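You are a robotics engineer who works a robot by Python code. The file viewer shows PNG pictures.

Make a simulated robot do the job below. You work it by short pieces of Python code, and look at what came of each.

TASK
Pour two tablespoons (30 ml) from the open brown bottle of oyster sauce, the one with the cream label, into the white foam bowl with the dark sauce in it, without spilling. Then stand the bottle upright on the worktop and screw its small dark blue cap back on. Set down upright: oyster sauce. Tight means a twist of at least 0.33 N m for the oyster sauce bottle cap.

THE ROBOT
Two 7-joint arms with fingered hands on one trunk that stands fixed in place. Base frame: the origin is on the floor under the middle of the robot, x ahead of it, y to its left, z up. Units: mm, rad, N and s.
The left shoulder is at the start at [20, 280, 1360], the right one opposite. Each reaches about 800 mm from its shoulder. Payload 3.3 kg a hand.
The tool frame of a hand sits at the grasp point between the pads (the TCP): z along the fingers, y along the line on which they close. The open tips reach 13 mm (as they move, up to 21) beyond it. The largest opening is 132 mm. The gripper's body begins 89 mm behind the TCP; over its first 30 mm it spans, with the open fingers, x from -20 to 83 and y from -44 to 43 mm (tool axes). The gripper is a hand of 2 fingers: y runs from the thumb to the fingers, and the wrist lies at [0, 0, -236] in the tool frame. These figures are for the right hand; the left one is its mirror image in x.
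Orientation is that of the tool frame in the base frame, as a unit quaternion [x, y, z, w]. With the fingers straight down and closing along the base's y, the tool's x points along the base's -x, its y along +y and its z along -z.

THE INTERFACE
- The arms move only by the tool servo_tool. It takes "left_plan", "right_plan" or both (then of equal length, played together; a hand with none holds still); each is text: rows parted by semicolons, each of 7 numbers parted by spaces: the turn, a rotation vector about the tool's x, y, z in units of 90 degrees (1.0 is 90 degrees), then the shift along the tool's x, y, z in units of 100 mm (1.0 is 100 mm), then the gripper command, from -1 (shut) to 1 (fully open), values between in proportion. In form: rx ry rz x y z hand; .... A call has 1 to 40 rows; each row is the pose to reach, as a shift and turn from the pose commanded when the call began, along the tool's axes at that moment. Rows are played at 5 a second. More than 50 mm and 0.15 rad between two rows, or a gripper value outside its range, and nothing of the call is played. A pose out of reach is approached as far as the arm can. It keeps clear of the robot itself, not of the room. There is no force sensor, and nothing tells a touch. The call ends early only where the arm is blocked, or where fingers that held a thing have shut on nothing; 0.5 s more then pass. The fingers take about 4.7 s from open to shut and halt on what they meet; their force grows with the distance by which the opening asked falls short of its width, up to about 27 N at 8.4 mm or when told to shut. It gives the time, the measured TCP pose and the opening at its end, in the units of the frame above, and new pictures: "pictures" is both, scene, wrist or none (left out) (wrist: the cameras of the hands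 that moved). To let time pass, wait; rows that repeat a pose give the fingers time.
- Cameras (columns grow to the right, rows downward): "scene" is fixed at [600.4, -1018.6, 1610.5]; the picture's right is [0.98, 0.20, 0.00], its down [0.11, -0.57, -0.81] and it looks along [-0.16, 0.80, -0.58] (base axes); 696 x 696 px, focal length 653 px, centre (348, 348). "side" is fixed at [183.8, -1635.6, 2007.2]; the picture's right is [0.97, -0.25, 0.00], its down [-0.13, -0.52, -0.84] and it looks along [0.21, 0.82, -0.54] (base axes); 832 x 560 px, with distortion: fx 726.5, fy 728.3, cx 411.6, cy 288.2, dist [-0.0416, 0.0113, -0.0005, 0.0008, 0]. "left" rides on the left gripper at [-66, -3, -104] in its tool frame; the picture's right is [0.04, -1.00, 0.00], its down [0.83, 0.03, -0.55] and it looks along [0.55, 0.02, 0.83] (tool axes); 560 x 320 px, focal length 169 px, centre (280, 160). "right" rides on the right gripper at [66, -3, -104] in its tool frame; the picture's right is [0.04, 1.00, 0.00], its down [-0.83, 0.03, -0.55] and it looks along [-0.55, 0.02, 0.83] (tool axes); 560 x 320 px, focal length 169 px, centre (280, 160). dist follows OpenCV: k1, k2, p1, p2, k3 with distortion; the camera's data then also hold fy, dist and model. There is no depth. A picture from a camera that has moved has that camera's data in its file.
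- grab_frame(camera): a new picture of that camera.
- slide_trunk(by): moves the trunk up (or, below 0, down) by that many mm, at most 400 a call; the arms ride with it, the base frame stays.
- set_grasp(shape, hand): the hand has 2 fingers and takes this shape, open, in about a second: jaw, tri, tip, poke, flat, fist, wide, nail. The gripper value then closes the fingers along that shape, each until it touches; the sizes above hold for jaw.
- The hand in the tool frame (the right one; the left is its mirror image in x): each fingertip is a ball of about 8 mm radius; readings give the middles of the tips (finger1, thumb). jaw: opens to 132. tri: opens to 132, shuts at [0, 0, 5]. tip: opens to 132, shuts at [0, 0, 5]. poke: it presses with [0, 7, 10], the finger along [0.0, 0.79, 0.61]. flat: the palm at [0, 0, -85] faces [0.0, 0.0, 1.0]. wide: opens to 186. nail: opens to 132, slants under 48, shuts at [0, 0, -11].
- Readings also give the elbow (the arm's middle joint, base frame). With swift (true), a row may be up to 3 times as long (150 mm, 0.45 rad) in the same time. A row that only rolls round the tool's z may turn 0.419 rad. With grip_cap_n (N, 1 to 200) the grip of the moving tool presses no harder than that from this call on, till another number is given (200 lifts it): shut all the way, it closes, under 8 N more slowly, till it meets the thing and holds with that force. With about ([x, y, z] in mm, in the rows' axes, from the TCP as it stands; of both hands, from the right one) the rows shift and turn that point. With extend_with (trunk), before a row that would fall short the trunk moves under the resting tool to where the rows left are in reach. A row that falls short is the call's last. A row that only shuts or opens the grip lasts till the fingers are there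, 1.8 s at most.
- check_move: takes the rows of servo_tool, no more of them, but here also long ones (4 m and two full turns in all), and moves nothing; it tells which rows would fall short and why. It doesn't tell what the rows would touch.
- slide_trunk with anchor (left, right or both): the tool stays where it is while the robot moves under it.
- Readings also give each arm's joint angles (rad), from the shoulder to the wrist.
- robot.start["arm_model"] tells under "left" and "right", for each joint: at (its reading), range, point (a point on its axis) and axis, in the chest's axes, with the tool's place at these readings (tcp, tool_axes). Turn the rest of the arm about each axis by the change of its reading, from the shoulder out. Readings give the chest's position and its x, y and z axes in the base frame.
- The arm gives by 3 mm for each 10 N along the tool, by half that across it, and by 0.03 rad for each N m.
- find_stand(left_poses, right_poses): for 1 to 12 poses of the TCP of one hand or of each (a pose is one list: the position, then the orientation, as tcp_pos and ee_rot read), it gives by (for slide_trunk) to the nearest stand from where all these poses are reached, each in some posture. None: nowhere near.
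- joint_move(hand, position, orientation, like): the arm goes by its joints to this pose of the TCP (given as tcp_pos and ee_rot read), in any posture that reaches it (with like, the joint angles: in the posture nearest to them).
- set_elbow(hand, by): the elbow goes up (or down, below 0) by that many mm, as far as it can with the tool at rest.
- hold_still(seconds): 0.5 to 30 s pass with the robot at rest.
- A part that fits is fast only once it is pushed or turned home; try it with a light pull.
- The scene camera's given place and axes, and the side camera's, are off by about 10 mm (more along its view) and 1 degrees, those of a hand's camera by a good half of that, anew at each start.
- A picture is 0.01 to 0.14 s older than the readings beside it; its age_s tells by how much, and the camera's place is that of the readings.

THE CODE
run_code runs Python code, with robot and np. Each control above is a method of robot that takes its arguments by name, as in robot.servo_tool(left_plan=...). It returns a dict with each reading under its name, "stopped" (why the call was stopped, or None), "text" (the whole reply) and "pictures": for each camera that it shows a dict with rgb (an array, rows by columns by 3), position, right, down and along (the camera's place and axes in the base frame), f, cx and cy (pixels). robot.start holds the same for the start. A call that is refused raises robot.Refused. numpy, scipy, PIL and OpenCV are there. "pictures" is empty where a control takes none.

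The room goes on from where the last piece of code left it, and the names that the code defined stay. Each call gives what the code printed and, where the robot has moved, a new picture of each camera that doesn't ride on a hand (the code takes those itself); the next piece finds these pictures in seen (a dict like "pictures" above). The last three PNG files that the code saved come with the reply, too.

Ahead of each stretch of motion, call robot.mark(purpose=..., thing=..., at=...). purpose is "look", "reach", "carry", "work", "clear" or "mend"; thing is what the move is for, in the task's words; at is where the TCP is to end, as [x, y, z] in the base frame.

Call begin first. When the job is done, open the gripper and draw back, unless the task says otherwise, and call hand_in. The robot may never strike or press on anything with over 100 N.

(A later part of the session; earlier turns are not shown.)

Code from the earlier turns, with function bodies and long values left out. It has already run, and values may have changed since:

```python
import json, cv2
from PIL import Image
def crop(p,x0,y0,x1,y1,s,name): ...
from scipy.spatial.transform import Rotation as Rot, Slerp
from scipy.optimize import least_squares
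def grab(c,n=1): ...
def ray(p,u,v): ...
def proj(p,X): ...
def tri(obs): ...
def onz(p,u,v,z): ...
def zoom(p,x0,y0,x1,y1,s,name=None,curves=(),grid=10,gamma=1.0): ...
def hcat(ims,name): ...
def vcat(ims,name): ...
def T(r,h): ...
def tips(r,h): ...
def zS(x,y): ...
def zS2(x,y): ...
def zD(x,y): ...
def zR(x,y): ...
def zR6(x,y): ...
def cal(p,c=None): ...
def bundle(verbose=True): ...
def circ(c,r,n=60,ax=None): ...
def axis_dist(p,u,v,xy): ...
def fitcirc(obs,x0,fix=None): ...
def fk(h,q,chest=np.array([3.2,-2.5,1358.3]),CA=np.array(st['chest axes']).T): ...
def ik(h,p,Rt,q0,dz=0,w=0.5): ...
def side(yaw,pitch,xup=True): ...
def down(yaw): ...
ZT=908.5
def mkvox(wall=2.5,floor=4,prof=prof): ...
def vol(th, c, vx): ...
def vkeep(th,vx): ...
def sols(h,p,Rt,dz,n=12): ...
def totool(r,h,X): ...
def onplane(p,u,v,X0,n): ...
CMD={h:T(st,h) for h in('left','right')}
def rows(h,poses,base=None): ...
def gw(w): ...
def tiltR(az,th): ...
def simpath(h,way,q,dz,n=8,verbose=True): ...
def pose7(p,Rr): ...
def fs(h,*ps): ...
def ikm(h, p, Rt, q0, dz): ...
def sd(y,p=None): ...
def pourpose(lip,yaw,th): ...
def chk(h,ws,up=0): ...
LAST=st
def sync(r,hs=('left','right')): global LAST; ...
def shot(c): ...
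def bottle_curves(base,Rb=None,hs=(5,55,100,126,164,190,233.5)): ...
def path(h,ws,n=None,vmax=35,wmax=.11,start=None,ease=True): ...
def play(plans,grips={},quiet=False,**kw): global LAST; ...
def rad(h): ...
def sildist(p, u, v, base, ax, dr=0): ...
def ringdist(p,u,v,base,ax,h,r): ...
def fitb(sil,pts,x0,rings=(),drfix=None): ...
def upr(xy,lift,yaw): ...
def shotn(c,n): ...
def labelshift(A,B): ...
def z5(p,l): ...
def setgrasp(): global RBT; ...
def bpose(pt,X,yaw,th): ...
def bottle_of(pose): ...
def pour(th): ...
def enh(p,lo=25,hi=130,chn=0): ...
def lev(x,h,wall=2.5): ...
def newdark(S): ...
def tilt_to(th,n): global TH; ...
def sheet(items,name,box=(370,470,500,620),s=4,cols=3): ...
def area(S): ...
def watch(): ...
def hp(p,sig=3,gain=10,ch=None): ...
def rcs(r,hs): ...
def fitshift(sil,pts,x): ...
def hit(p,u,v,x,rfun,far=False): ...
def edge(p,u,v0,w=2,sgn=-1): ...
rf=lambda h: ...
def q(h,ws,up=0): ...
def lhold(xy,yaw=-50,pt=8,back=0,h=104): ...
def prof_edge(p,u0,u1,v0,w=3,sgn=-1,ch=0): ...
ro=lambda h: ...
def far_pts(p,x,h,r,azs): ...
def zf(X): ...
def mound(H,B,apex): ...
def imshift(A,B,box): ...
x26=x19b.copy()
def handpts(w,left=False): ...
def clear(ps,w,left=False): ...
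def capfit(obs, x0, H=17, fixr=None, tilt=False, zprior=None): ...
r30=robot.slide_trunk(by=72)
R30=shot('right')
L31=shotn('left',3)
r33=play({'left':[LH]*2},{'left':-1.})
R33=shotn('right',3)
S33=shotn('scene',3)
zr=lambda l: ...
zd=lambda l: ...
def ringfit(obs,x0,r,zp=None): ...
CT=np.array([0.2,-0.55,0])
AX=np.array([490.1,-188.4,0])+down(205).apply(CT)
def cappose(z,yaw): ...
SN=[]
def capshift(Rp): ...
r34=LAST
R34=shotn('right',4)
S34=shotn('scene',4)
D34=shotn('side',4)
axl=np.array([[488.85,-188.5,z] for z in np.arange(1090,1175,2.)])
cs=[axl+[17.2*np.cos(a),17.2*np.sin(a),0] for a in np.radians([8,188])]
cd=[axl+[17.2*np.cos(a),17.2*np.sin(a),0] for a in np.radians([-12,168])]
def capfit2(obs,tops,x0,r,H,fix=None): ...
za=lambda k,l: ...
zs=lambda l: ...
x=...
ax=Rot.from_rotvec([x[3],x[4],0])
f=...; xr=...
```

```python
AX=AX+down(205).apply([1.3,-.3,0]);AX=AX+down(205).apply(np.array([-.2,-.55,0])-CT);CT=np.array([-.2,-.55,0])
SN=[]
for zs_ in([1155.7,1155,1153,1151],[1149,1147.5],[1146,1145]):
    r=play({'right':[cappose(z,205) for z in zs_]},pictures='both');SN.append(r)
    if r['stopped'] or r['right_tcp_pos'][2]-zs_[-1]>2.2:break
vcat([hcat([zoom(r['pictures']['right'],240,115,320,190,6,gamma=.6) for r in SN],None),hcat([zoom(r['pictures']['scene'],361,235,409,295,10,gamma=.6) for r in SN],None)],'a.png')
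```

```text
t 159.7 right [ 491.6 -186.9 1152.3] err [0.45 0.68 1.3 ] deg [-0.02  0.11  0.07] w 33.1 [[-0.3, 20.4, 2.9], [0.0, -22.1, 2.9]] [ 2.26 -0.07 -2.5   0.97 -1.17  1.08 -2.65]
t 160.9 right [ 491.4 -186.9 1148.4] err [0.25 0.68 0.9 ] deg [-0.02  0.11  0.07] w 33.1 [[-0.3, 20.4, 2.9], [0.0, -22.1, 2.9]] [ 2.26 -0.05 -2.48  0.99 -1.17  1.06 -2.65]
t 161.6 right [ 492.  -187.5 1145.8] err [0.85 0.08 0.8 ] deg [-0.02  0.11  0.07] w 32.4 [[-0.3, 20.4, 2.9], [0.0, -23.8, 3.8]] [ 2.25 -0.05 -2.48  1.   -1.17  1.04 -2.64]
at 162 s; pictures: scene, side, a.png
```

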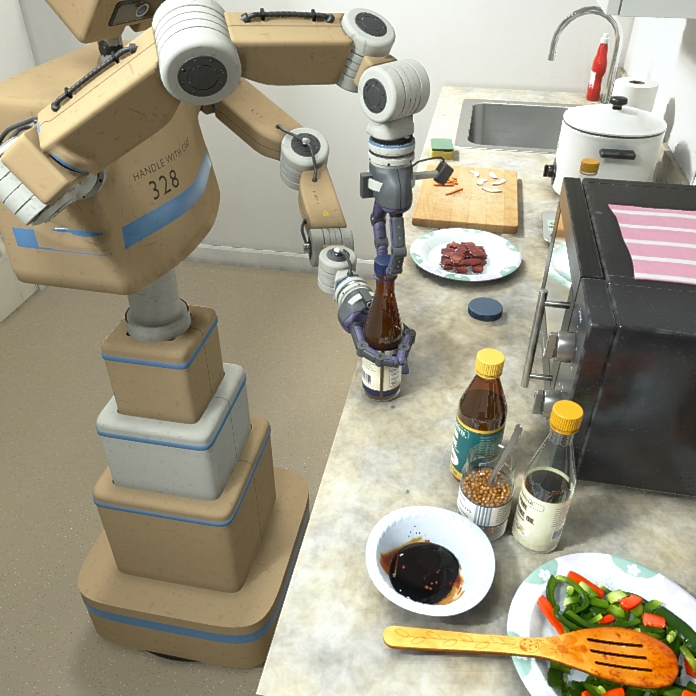

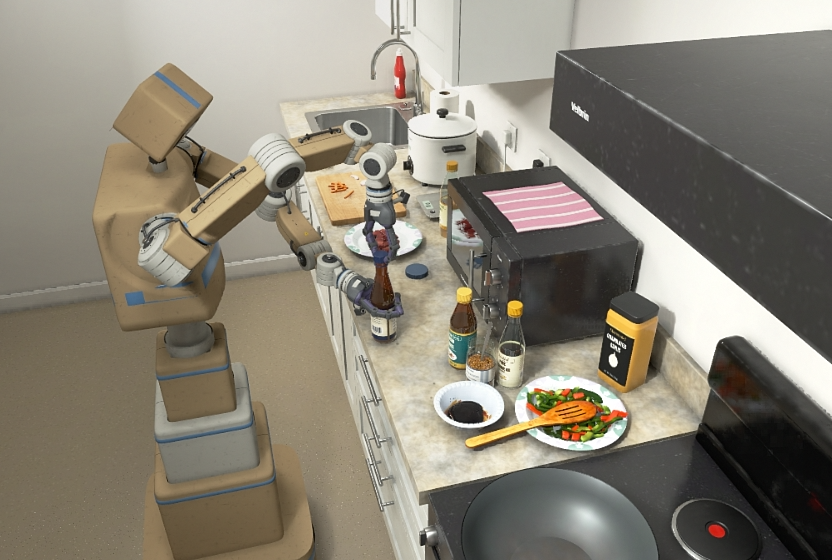

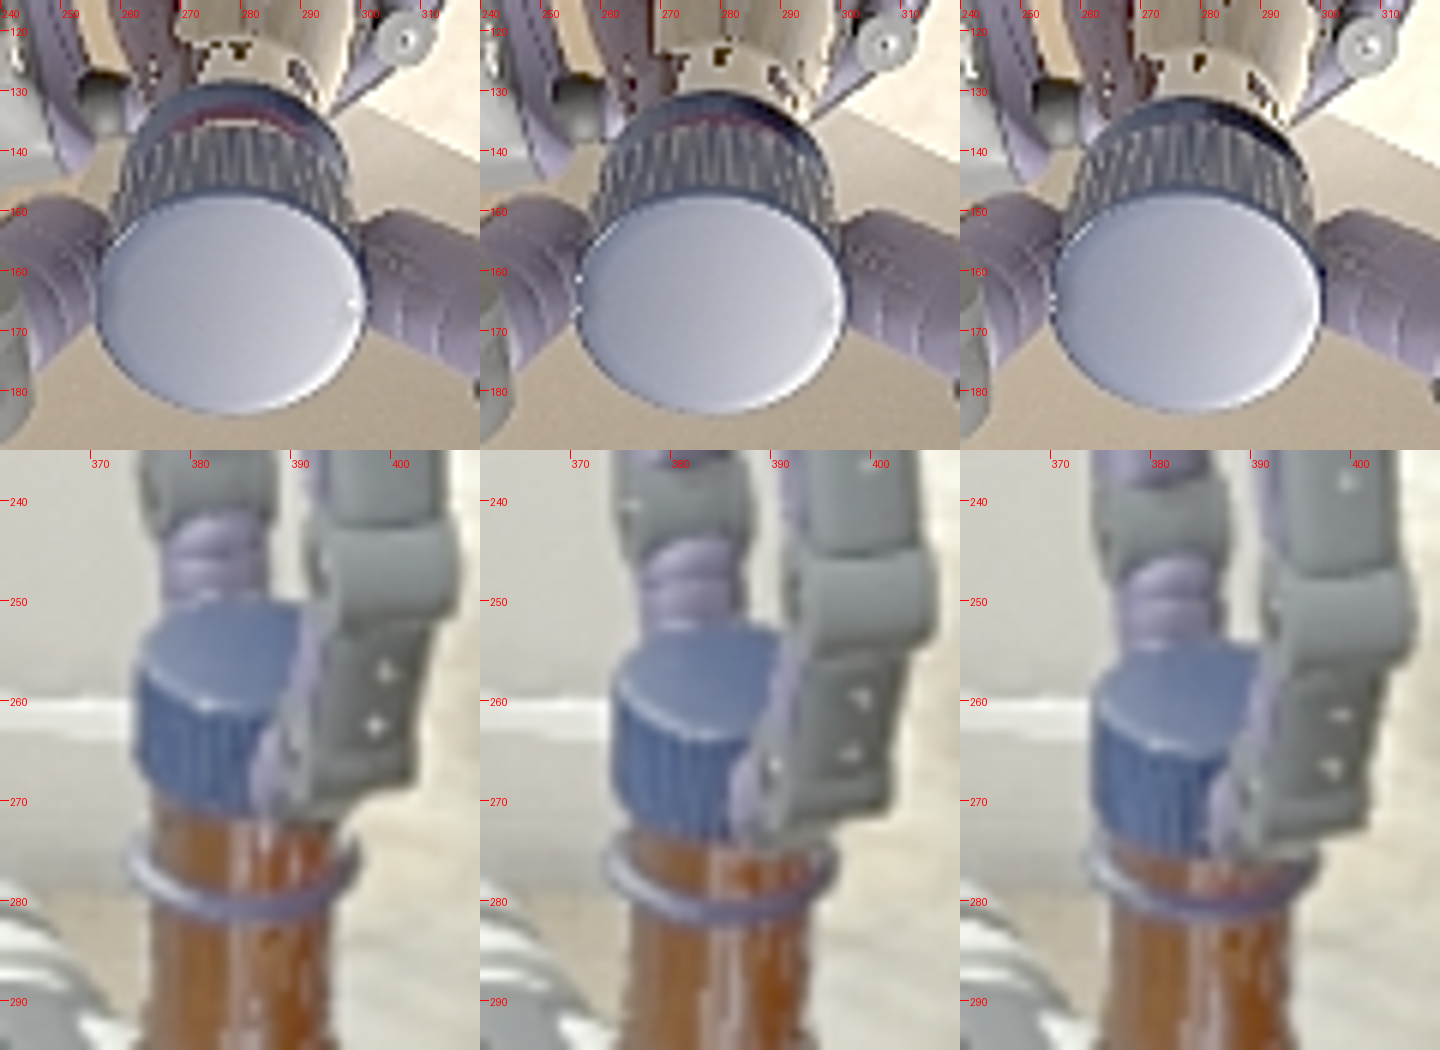

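```python
AX=AX+down(205).apply([-.2,-.5,0])
SN=[]
for zs_ in([1144,1143],[1142,1141.5],[1140.5,1140]):
    r=play({'right':[cappose(z,205) for z in zs_]},pictures='both');SN.append(r)
    if r['stopped'] or r['right_tcp_pos'][2]-zs_[-1]>1.9:break
vcat([hcat([zoom(r['pictures']['right'],240,115,320,190,6,gamma=.6) for r in SN],None),hcat([zoom(r['pictures']['scene'],361,235,409,295,10,gamma=.6) for r in SN],None)],'a.png')
```

```text
t 163.0 right [ 491.2 -187.3 1145. ] err [ 0.44 -0.09  2.  ] deg [ 0.02 -0.11  0.07] w 32.3 [[-0.3, 20.4, 2.9], [0.0, -23.8, 3.8]] [ 2.25 -0.04 -2.46  1.01 -1.17  1.03 -2.63]
at 163 s; pictures: scene, side, a.png
```

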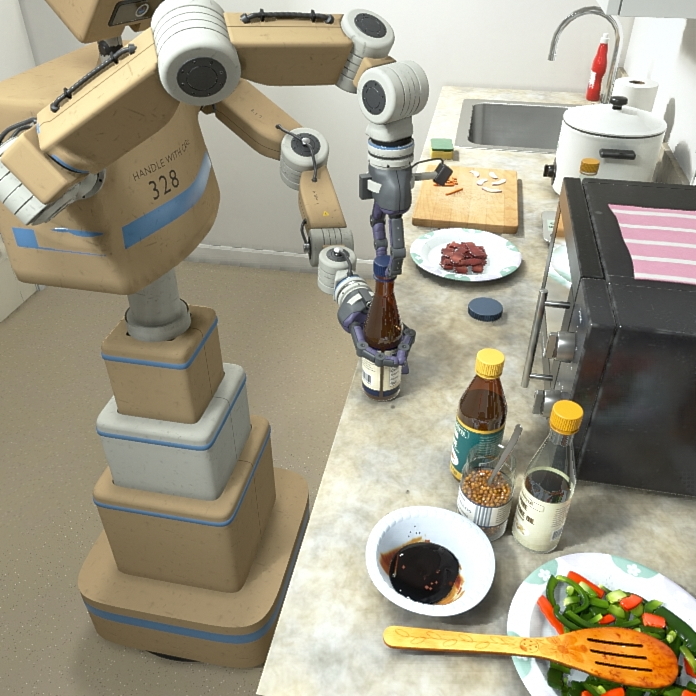

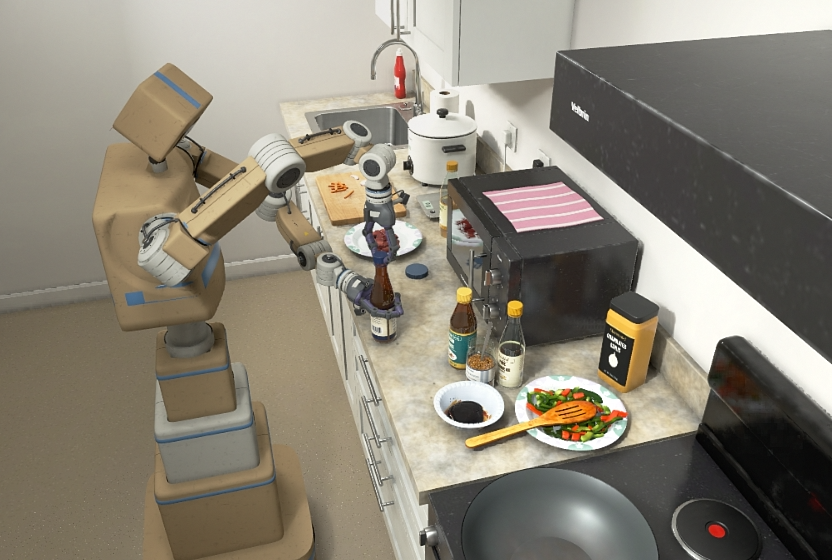

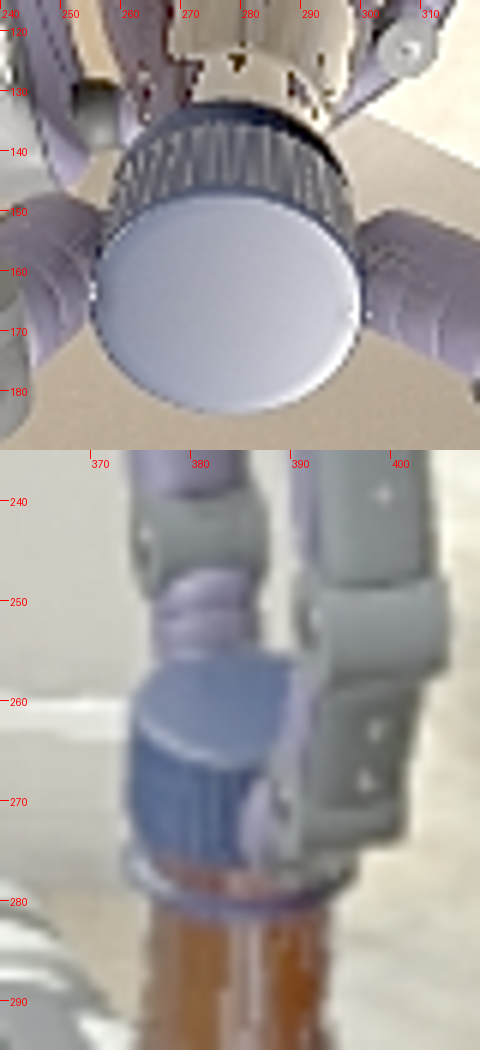

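```python
AX=AX+down(205).apply(np.array([-.2,-.8,0])-CT);CT=np.array([-.2,-.8,0])
TURN=0.;Z0=1142.8;L0=shot('left');SN=[]
def lshift(Lp): return imshift(L0,Lp,(200,100,330,200))
def turn_to(a,n,pitch=3.0):
    global TURN
    ps=[cappose(Z0-pitch*x/360,205-x) for x in np.linspace(TURN,a,n+1)[1:]]
    r=play({'right':ps},pictures='both');TURN=a;Lp=shot('left');SN.append(r)
    lag=(T(r,'right')[1]*ps[-1][1].inv()).as_rotvec()[2]
    print('   turn',a,'lag %.4f rad'%lag,'bottle shift px',lshift(Lp),'left',T(r,'left')[0],r['left_width']);return lag
robot.mark(purpose='work',thing='screw the small dark blue cap on',at=[float(AX[0]),float(AX[1]),1141.])
try: lag=turn_to(170,12)
except robot.Refused as e: print(e);lag=turn_to(170,21)
def snaps():
    vcat([hcat([zoom(r['pictures']['right'],245,120,312,190,6,gamma=.6) for r in SN[-4:]],None),hcat([zoom(r['pictures']['scene'],365,240,405,295,10,gamma=.6) for r in SN[-4:]],None)],'a.png')
snaps()
```

```text
t 166.0 right [ 491.4 -185.3 1143.2] err [1.78 0.73 1.82] deg [-0.22 -0.07  0.02] w 32.3 [[-0.3, 20.4, 2.9], [0.0, -23.8, 3.8]] [ 2.22 -0.05 -2.41  0.94 -1.29  0.99  0.24]
   turn 170 lag 0.0004 rad bottle shift px [-1.45 -0.81] left [ 519.1 -226.5 1003.6] 8.6
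at 166 s; pictures: scene, side, a.png
```

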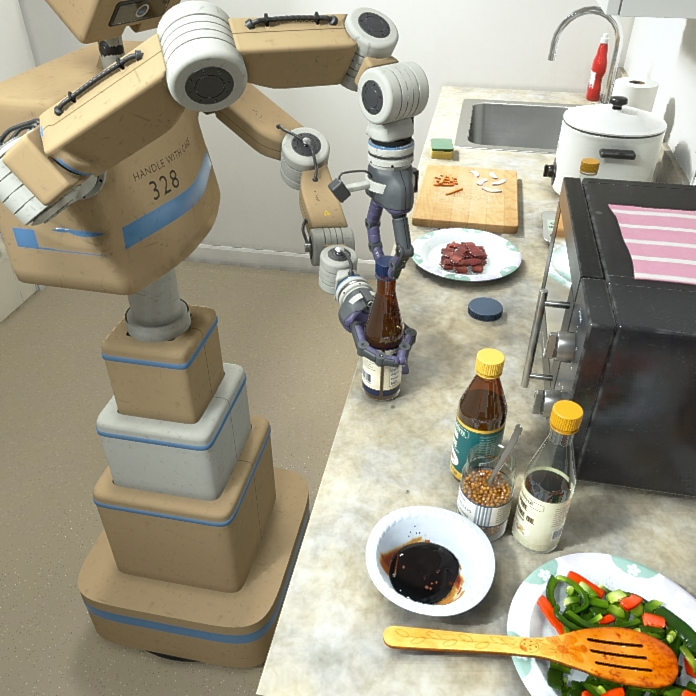

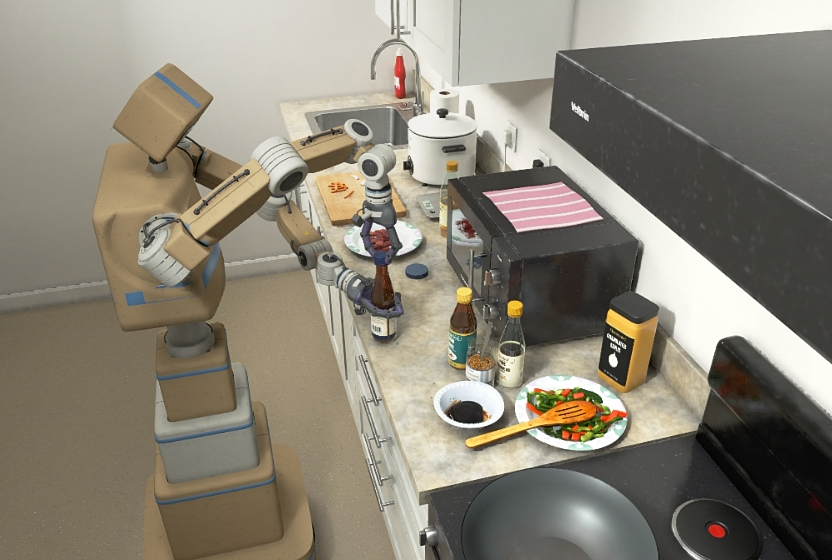

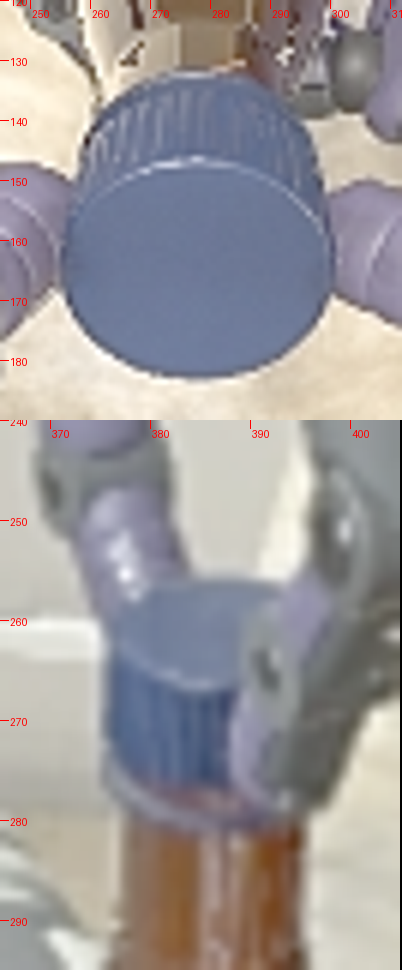

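```python
AX=AX+[-.6,-.4,0]
lag=turn_to(255,6)
while lag<.008 and TURN<320 and not LAST['stopped']:
    lag=turn_to(TURN+18,3)
snaps();print(LAST['text'])
```

```text
t 167.8 right [ 490.2 -185.6 1141.7] err [0.08 0.7  1.03] deg [-0.32  0.4   0.05] w 32.3 [[-0.3, 20.4, 2.9], [0.0, -23.8, 3.8]] [ 2.2  -0.06 -2.4   0.91 -1.32  1.    1.69]
   turn 255 lag 0.0009 rad bottle shift px [0.93 1.05] left [ 517.7 -228.1 1004.5] 8.5
t 169.8 right [ 489.1 -185.1 1142.1] err [-1.21  1.38  1.58] deg [0.   0.   0.59] w 32.3 [[-0.3, 20.4, 2.9], [0.0, -23.8, 3.8]] [ 2.21 -0.04 -2.39  0.94 -1.3   0.98  2.03]
   turn 273 lag 0.0103 rad bottle shift px [-3.82  6.1 ] left [ 517.5 -228.5 1004.5] 7.8
t: 169.8
left_tcp_pos: [517.5, -228.5, 1004.5]
left_ee_rot: [0.666, -0.355, 0.58, 0.307]
left_width: 7.8
left_shape: jaw
left_fingertips: [[0.0, 6.0, 2.2], [0.3, -5.6, 0.9]]
left_joint angles: [1.178, -0.262, -2.065, 0.836, 0.407, -0.211, -0.026]
left_elbow: [270.6, 181.1, 1150.7]
right_tcp_pos: [489.1, -185.1, 1142.1]
right_ee_rot: [0.555, 0.832, 0.0, 0.0]
right_width: 32.3
right_shape: jaw
right_fingertips: [[-0.3, 20.4, 2.9], [0.0, -23.8, 3.8]]
right_joint angles: [2.213, -0.044, -2.393, 0.942, -1.3, 0.984, 2.028]
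right_elbow: [266.7, -245.3, 1428.7]
right joints allow a turn about the tool's z of: [1.047, -5.236]
trunk travel left (down, up): [-553.0, 208.0]
chest position: [7.4, -0.1, 1270.2]
chest axes: [[0.9999, 0.0, -0.0145], [0.0, 1.0, 0.0011], [0.0145, -0.0011, 0.9999]]
at 170 s; pictures: scene, side, a.png
```

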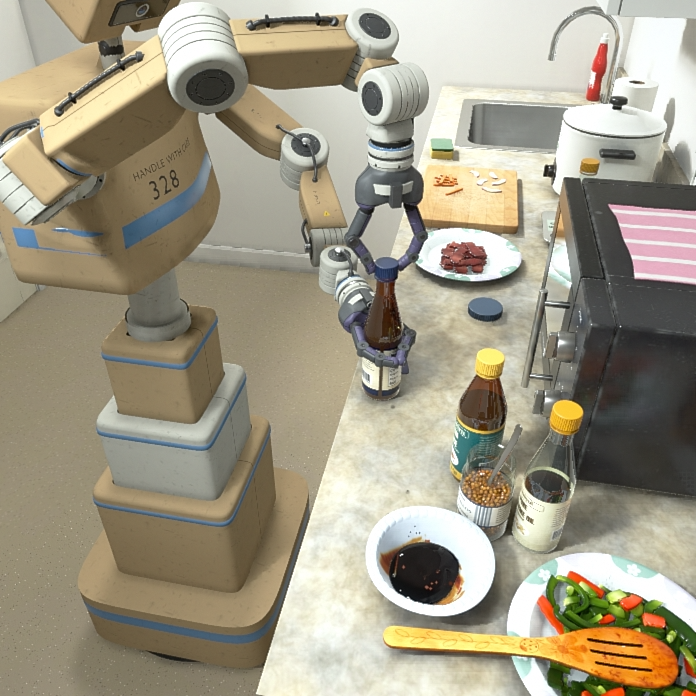

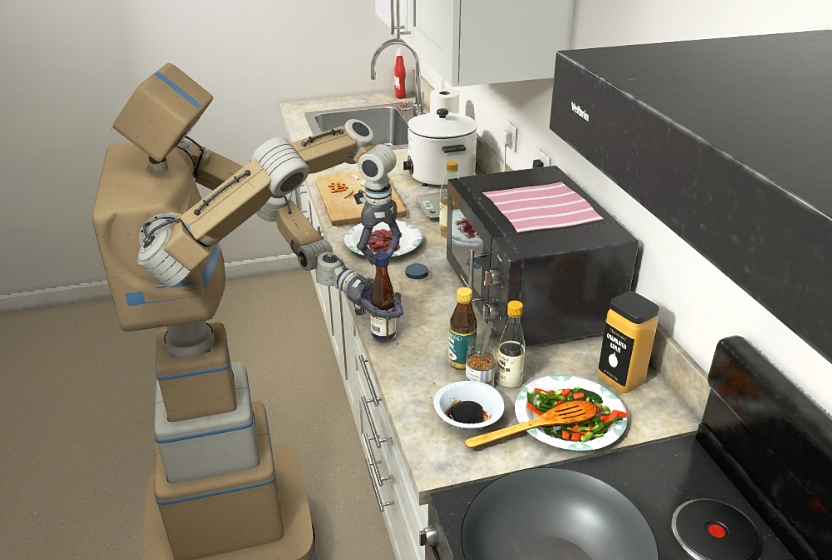

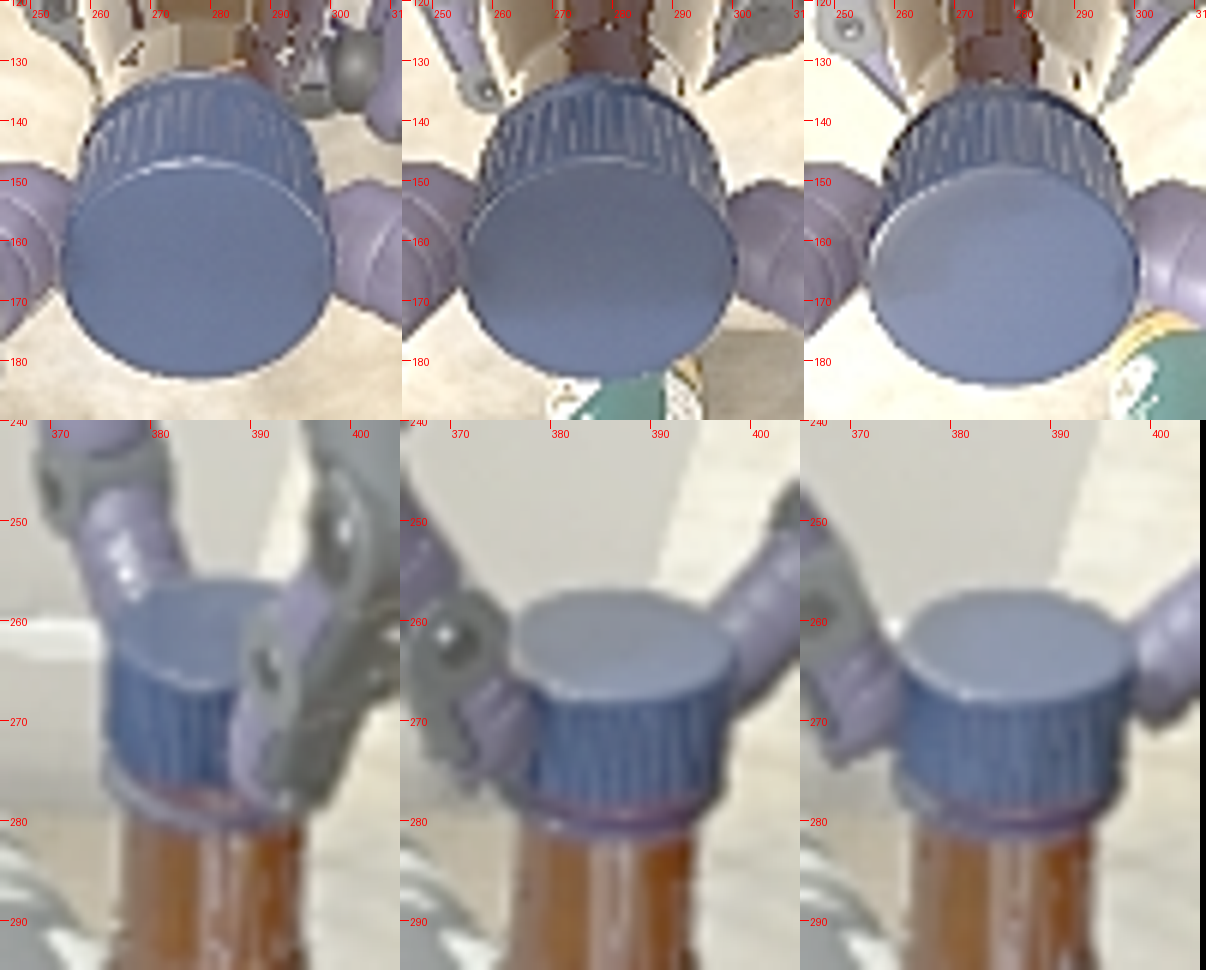

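```python
Z0+=.6
La=shot('left')
lag=turn_to(TURN+10,3)
Lb=shot('left')
snaps();vcat([zoom(La,0,0,560,320,2,grid=20),zoom(Lb,0,0,560,320,2,grid=20)],'b.png')
```

```text
t 171.4 right [ 491.  -184.9 1143.1] err [0.62 1.71 2.06] deg [0.14 0.18 0.34] w 31.7 [[0.2, 19.8, 3.3], [0.3, -22.0, 3.3]] [ 2.22 -0.05 -2.42  0.95 -1.26  1.01  2.23]
   turn 283 lag 0.0059 rad bottle shift px [-1.67 10.73] left [ 517.1 -227.6 1003.5] 7.7
at 171 s; pictures: scene, side, a.png, b.png
```

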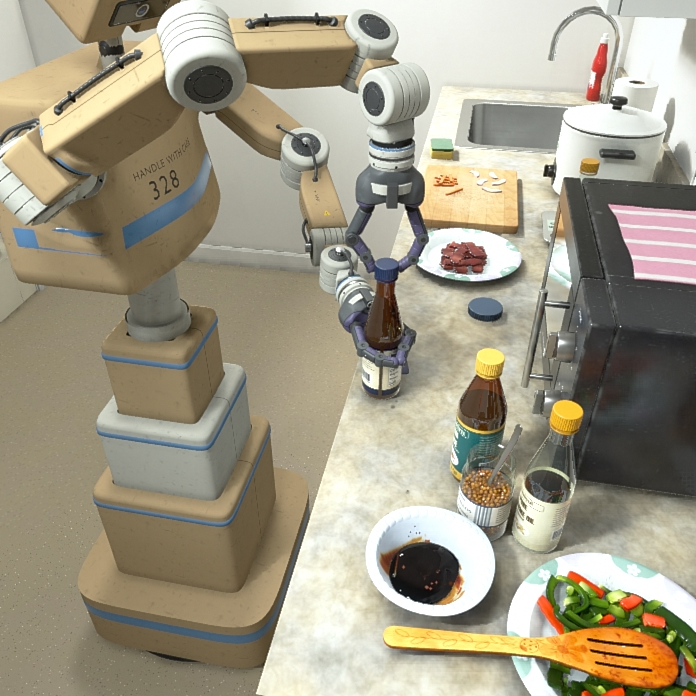

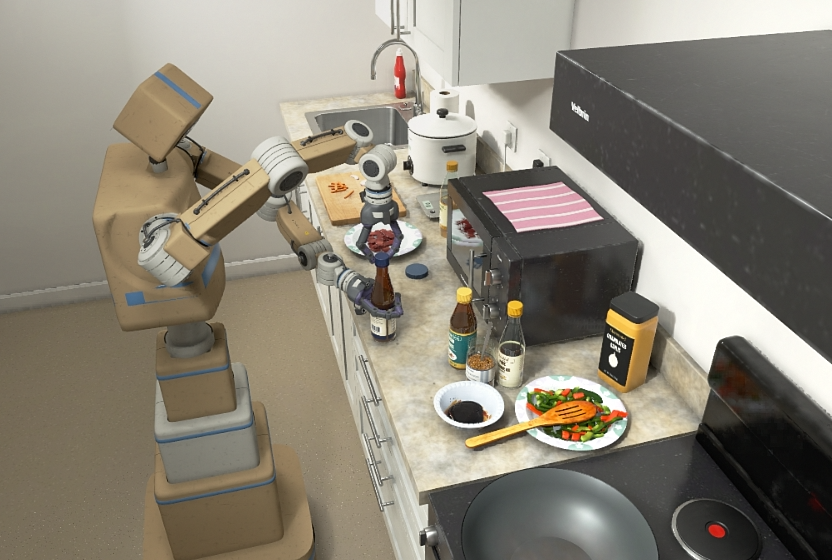

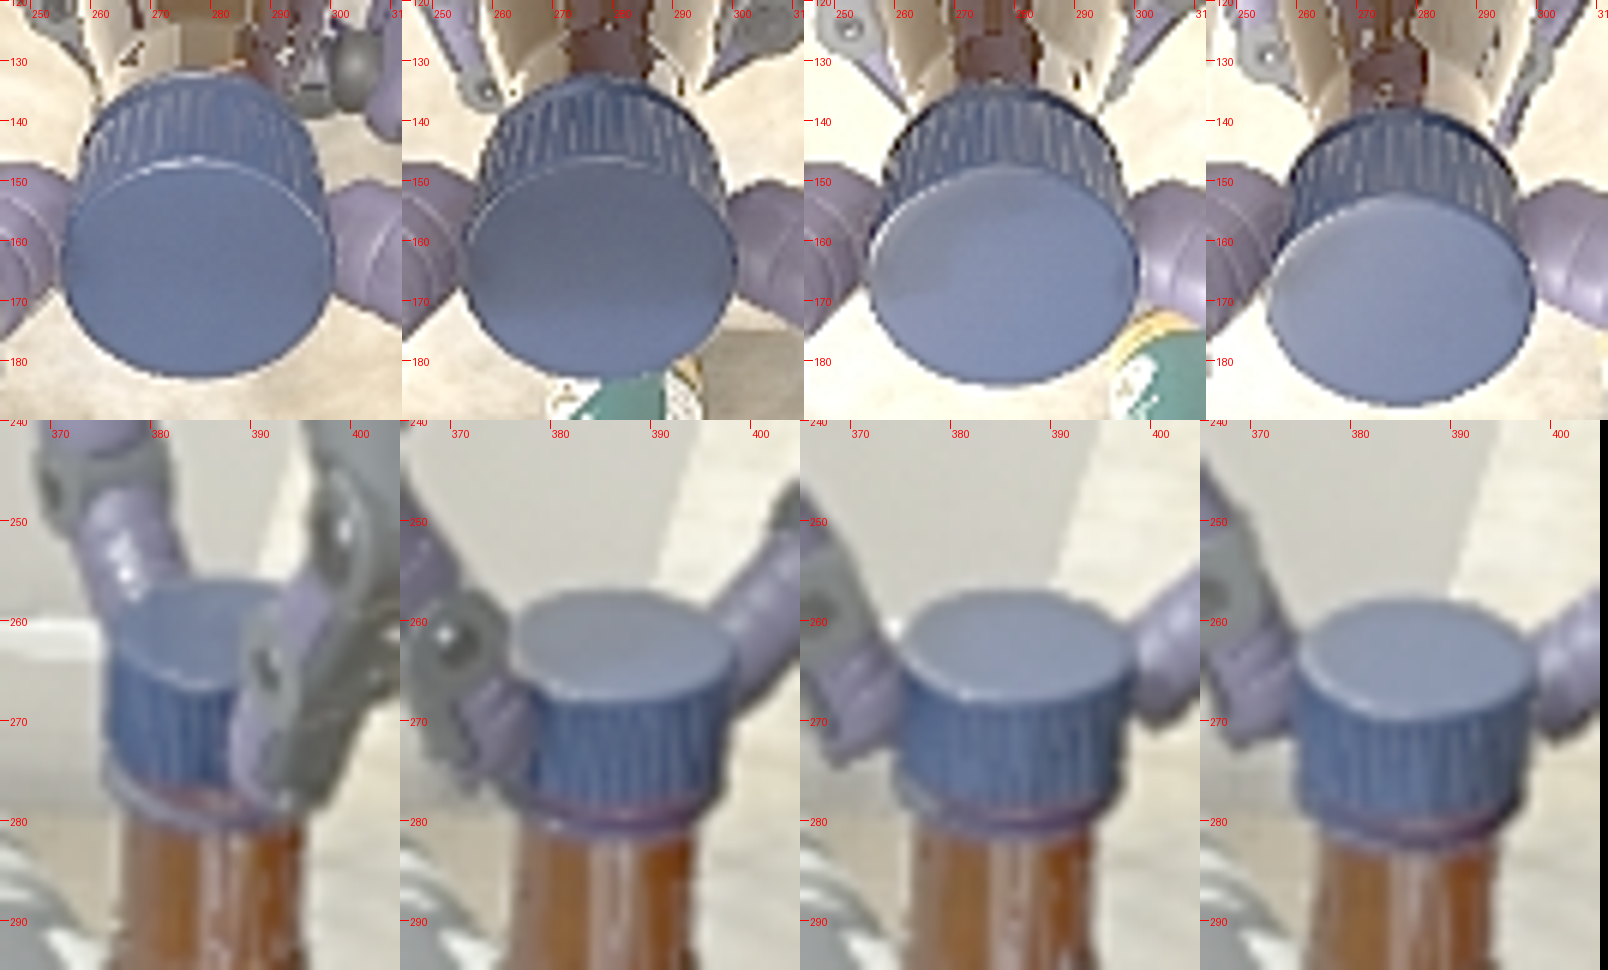

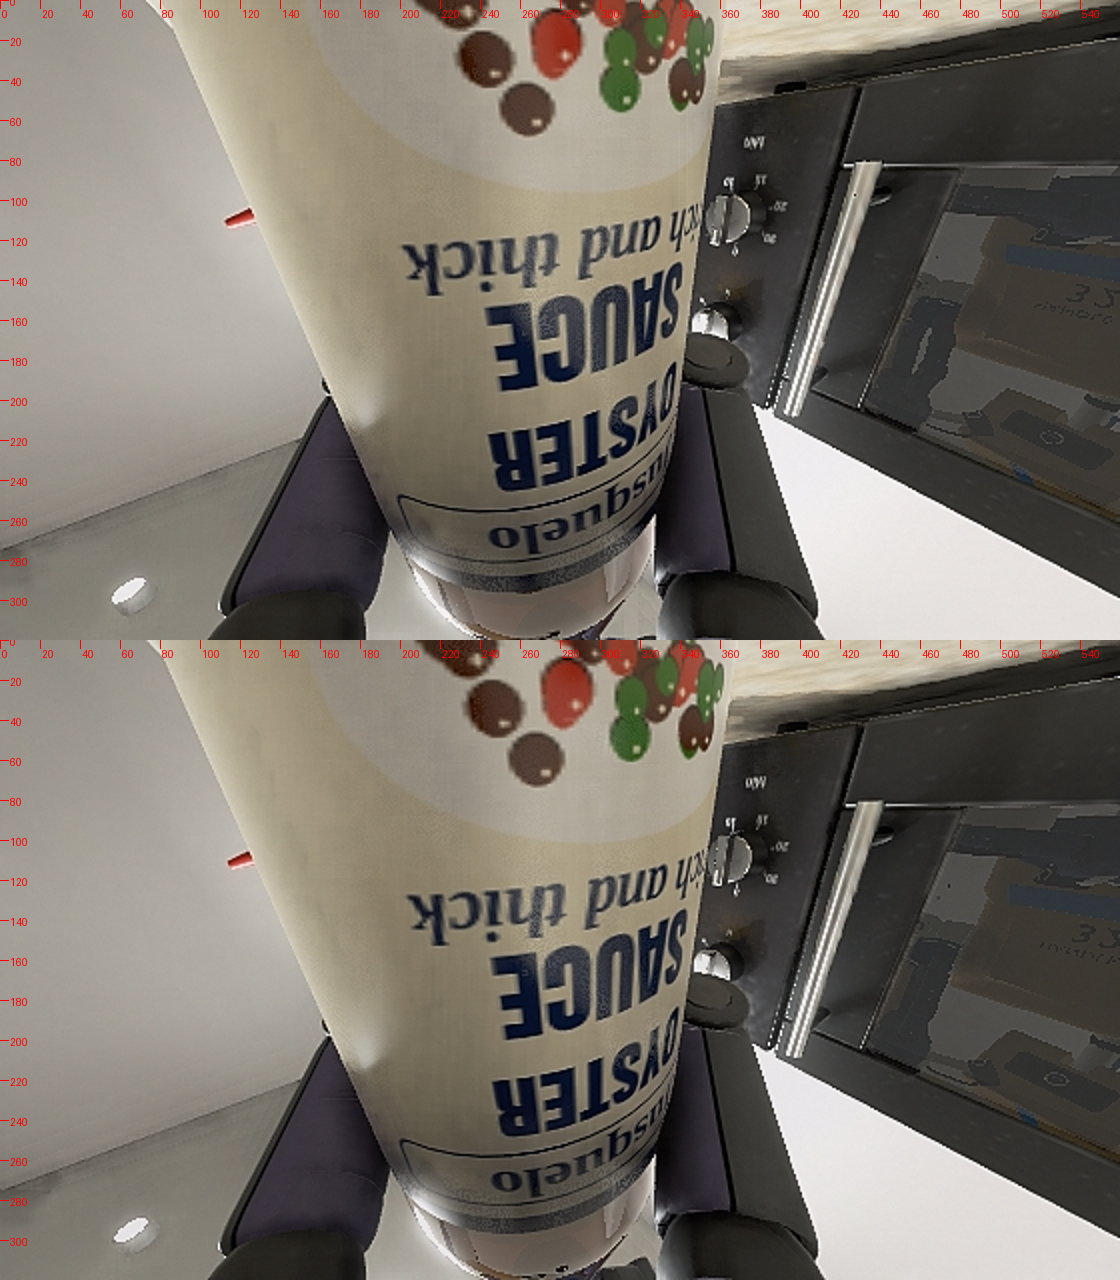

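```python
def camrot(A,B):
    # rotation of the right tool about its own z between two pictures (far features)
    a=cv2.cvtColor(A['rgb'],cv2.COLOR_RGB2GRAY);b=cv2.cvtColor(B['rgb'],cv2.COLOR_RGB2GRAY)
    m=np.full(a.shape,255,np.uint8);m[90:,115:445]=0;m[:,225:335]=0;m[300:]=0
    p=cv2.goodFeaturesToTrack(a,300,.01,5,mask=m);q_,s,e=cv2.calcOpticalFlowPyrLK(a,b,p,None,winSize=(15,15));ok=s[:,0]==1
    pc=cal(A);u=np.array([ray(pc,*x)[1] for x in p[ok,0]]);v=np.array([ray(pc,*x)[1] for x in q_[ok,0]]);o=pc['position'];c=CMD['right'][0]
    dn=u[:,2]<-.15;u,v=u[dn],v[dn];X=o+u*((ZT+40-o[2])/u[:,2])[:,None];fl=X[:,0]<430;X[fl]=(o+u*np.minimum((0-o[2])/u[:,2],900)[:,None])[fl]
    def res(x):
        Y=Rot.from_rotvec(x[:3]).inv().apply(X-c-x[3:]*1000)+c-o;Y/=np.linalg.norm(Y,axis=1)[:,None];return np.r_[((Y-v)*169).ravel(),x[3:]*300]
    s=least_squares(res,np.zeros(6),loss='soft_l1',f_scale=.1);return s.x[2]
Ra=shot('right')
robot.mark(purpose='mend',thing='small dark blue cap',at=list(map(float,CMD['right'][0])))
r35=play({'right':[CMD['right']]},{'right':gw(44)})
R35=shotn('right',3);S35=shotn('scene',4);D35=shotn('side',4);L35=shot('left')
print('spring-back',camrot(Ra,R35),lshift(L35))
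cs=bottle_curves(x26[:3],None,(0,5,215))
hcat([zoom(cal(R35),235,110,320,195,9,gamma=.6),zoom(cal(S35),355,250,415,410,6,None,cs,gamma=.6),zoom(cal(S33),355,250,415,410,6,None,cs,gamma=.6)],'a.png')
def ribs(p,box):
    x0,y0,x1,y1=box;a=p['rgb'][y0:y1,x0:x1].astype(float).mean(2);a=a-cv2.GaussianBlur(a,(0,0),2);return Image.fromarray(np.clip(128+a*8,0,255).astype(np.uint8)).resize(((x1-x0)*20,(y1-y0)*20),Image.BICUBIC).convert('RGB')
hcat([vcat([ribs(r['pictures']['right'],(256,133,300,153)) for r in SN[-3:]]+[ribs(R35,(256,133,300,153))],None),vcat([ribs(r['pictures']['scene'],(373,264,400,284)) for r in SN[-3:]]+[ribs(S35,(373,264,400,284))],None)],'b.png')
```

```text
t 172.6 right [ 491.3 -184.1 1142.8] err [0.92 2.51 1.76] deg [0.16 0.02 0.02] w 45.7 [[0.7, 28.7, 4.5], [-0.1, -30.6, 3.8]] [ 2.22 -0.04 -2.42  0.95 -1.26  1.01  2.23]
spring-back -0.005748102422368978 [-4.81  7.39]
at 173 s; pictures: scene, side, a.png, b.png
```

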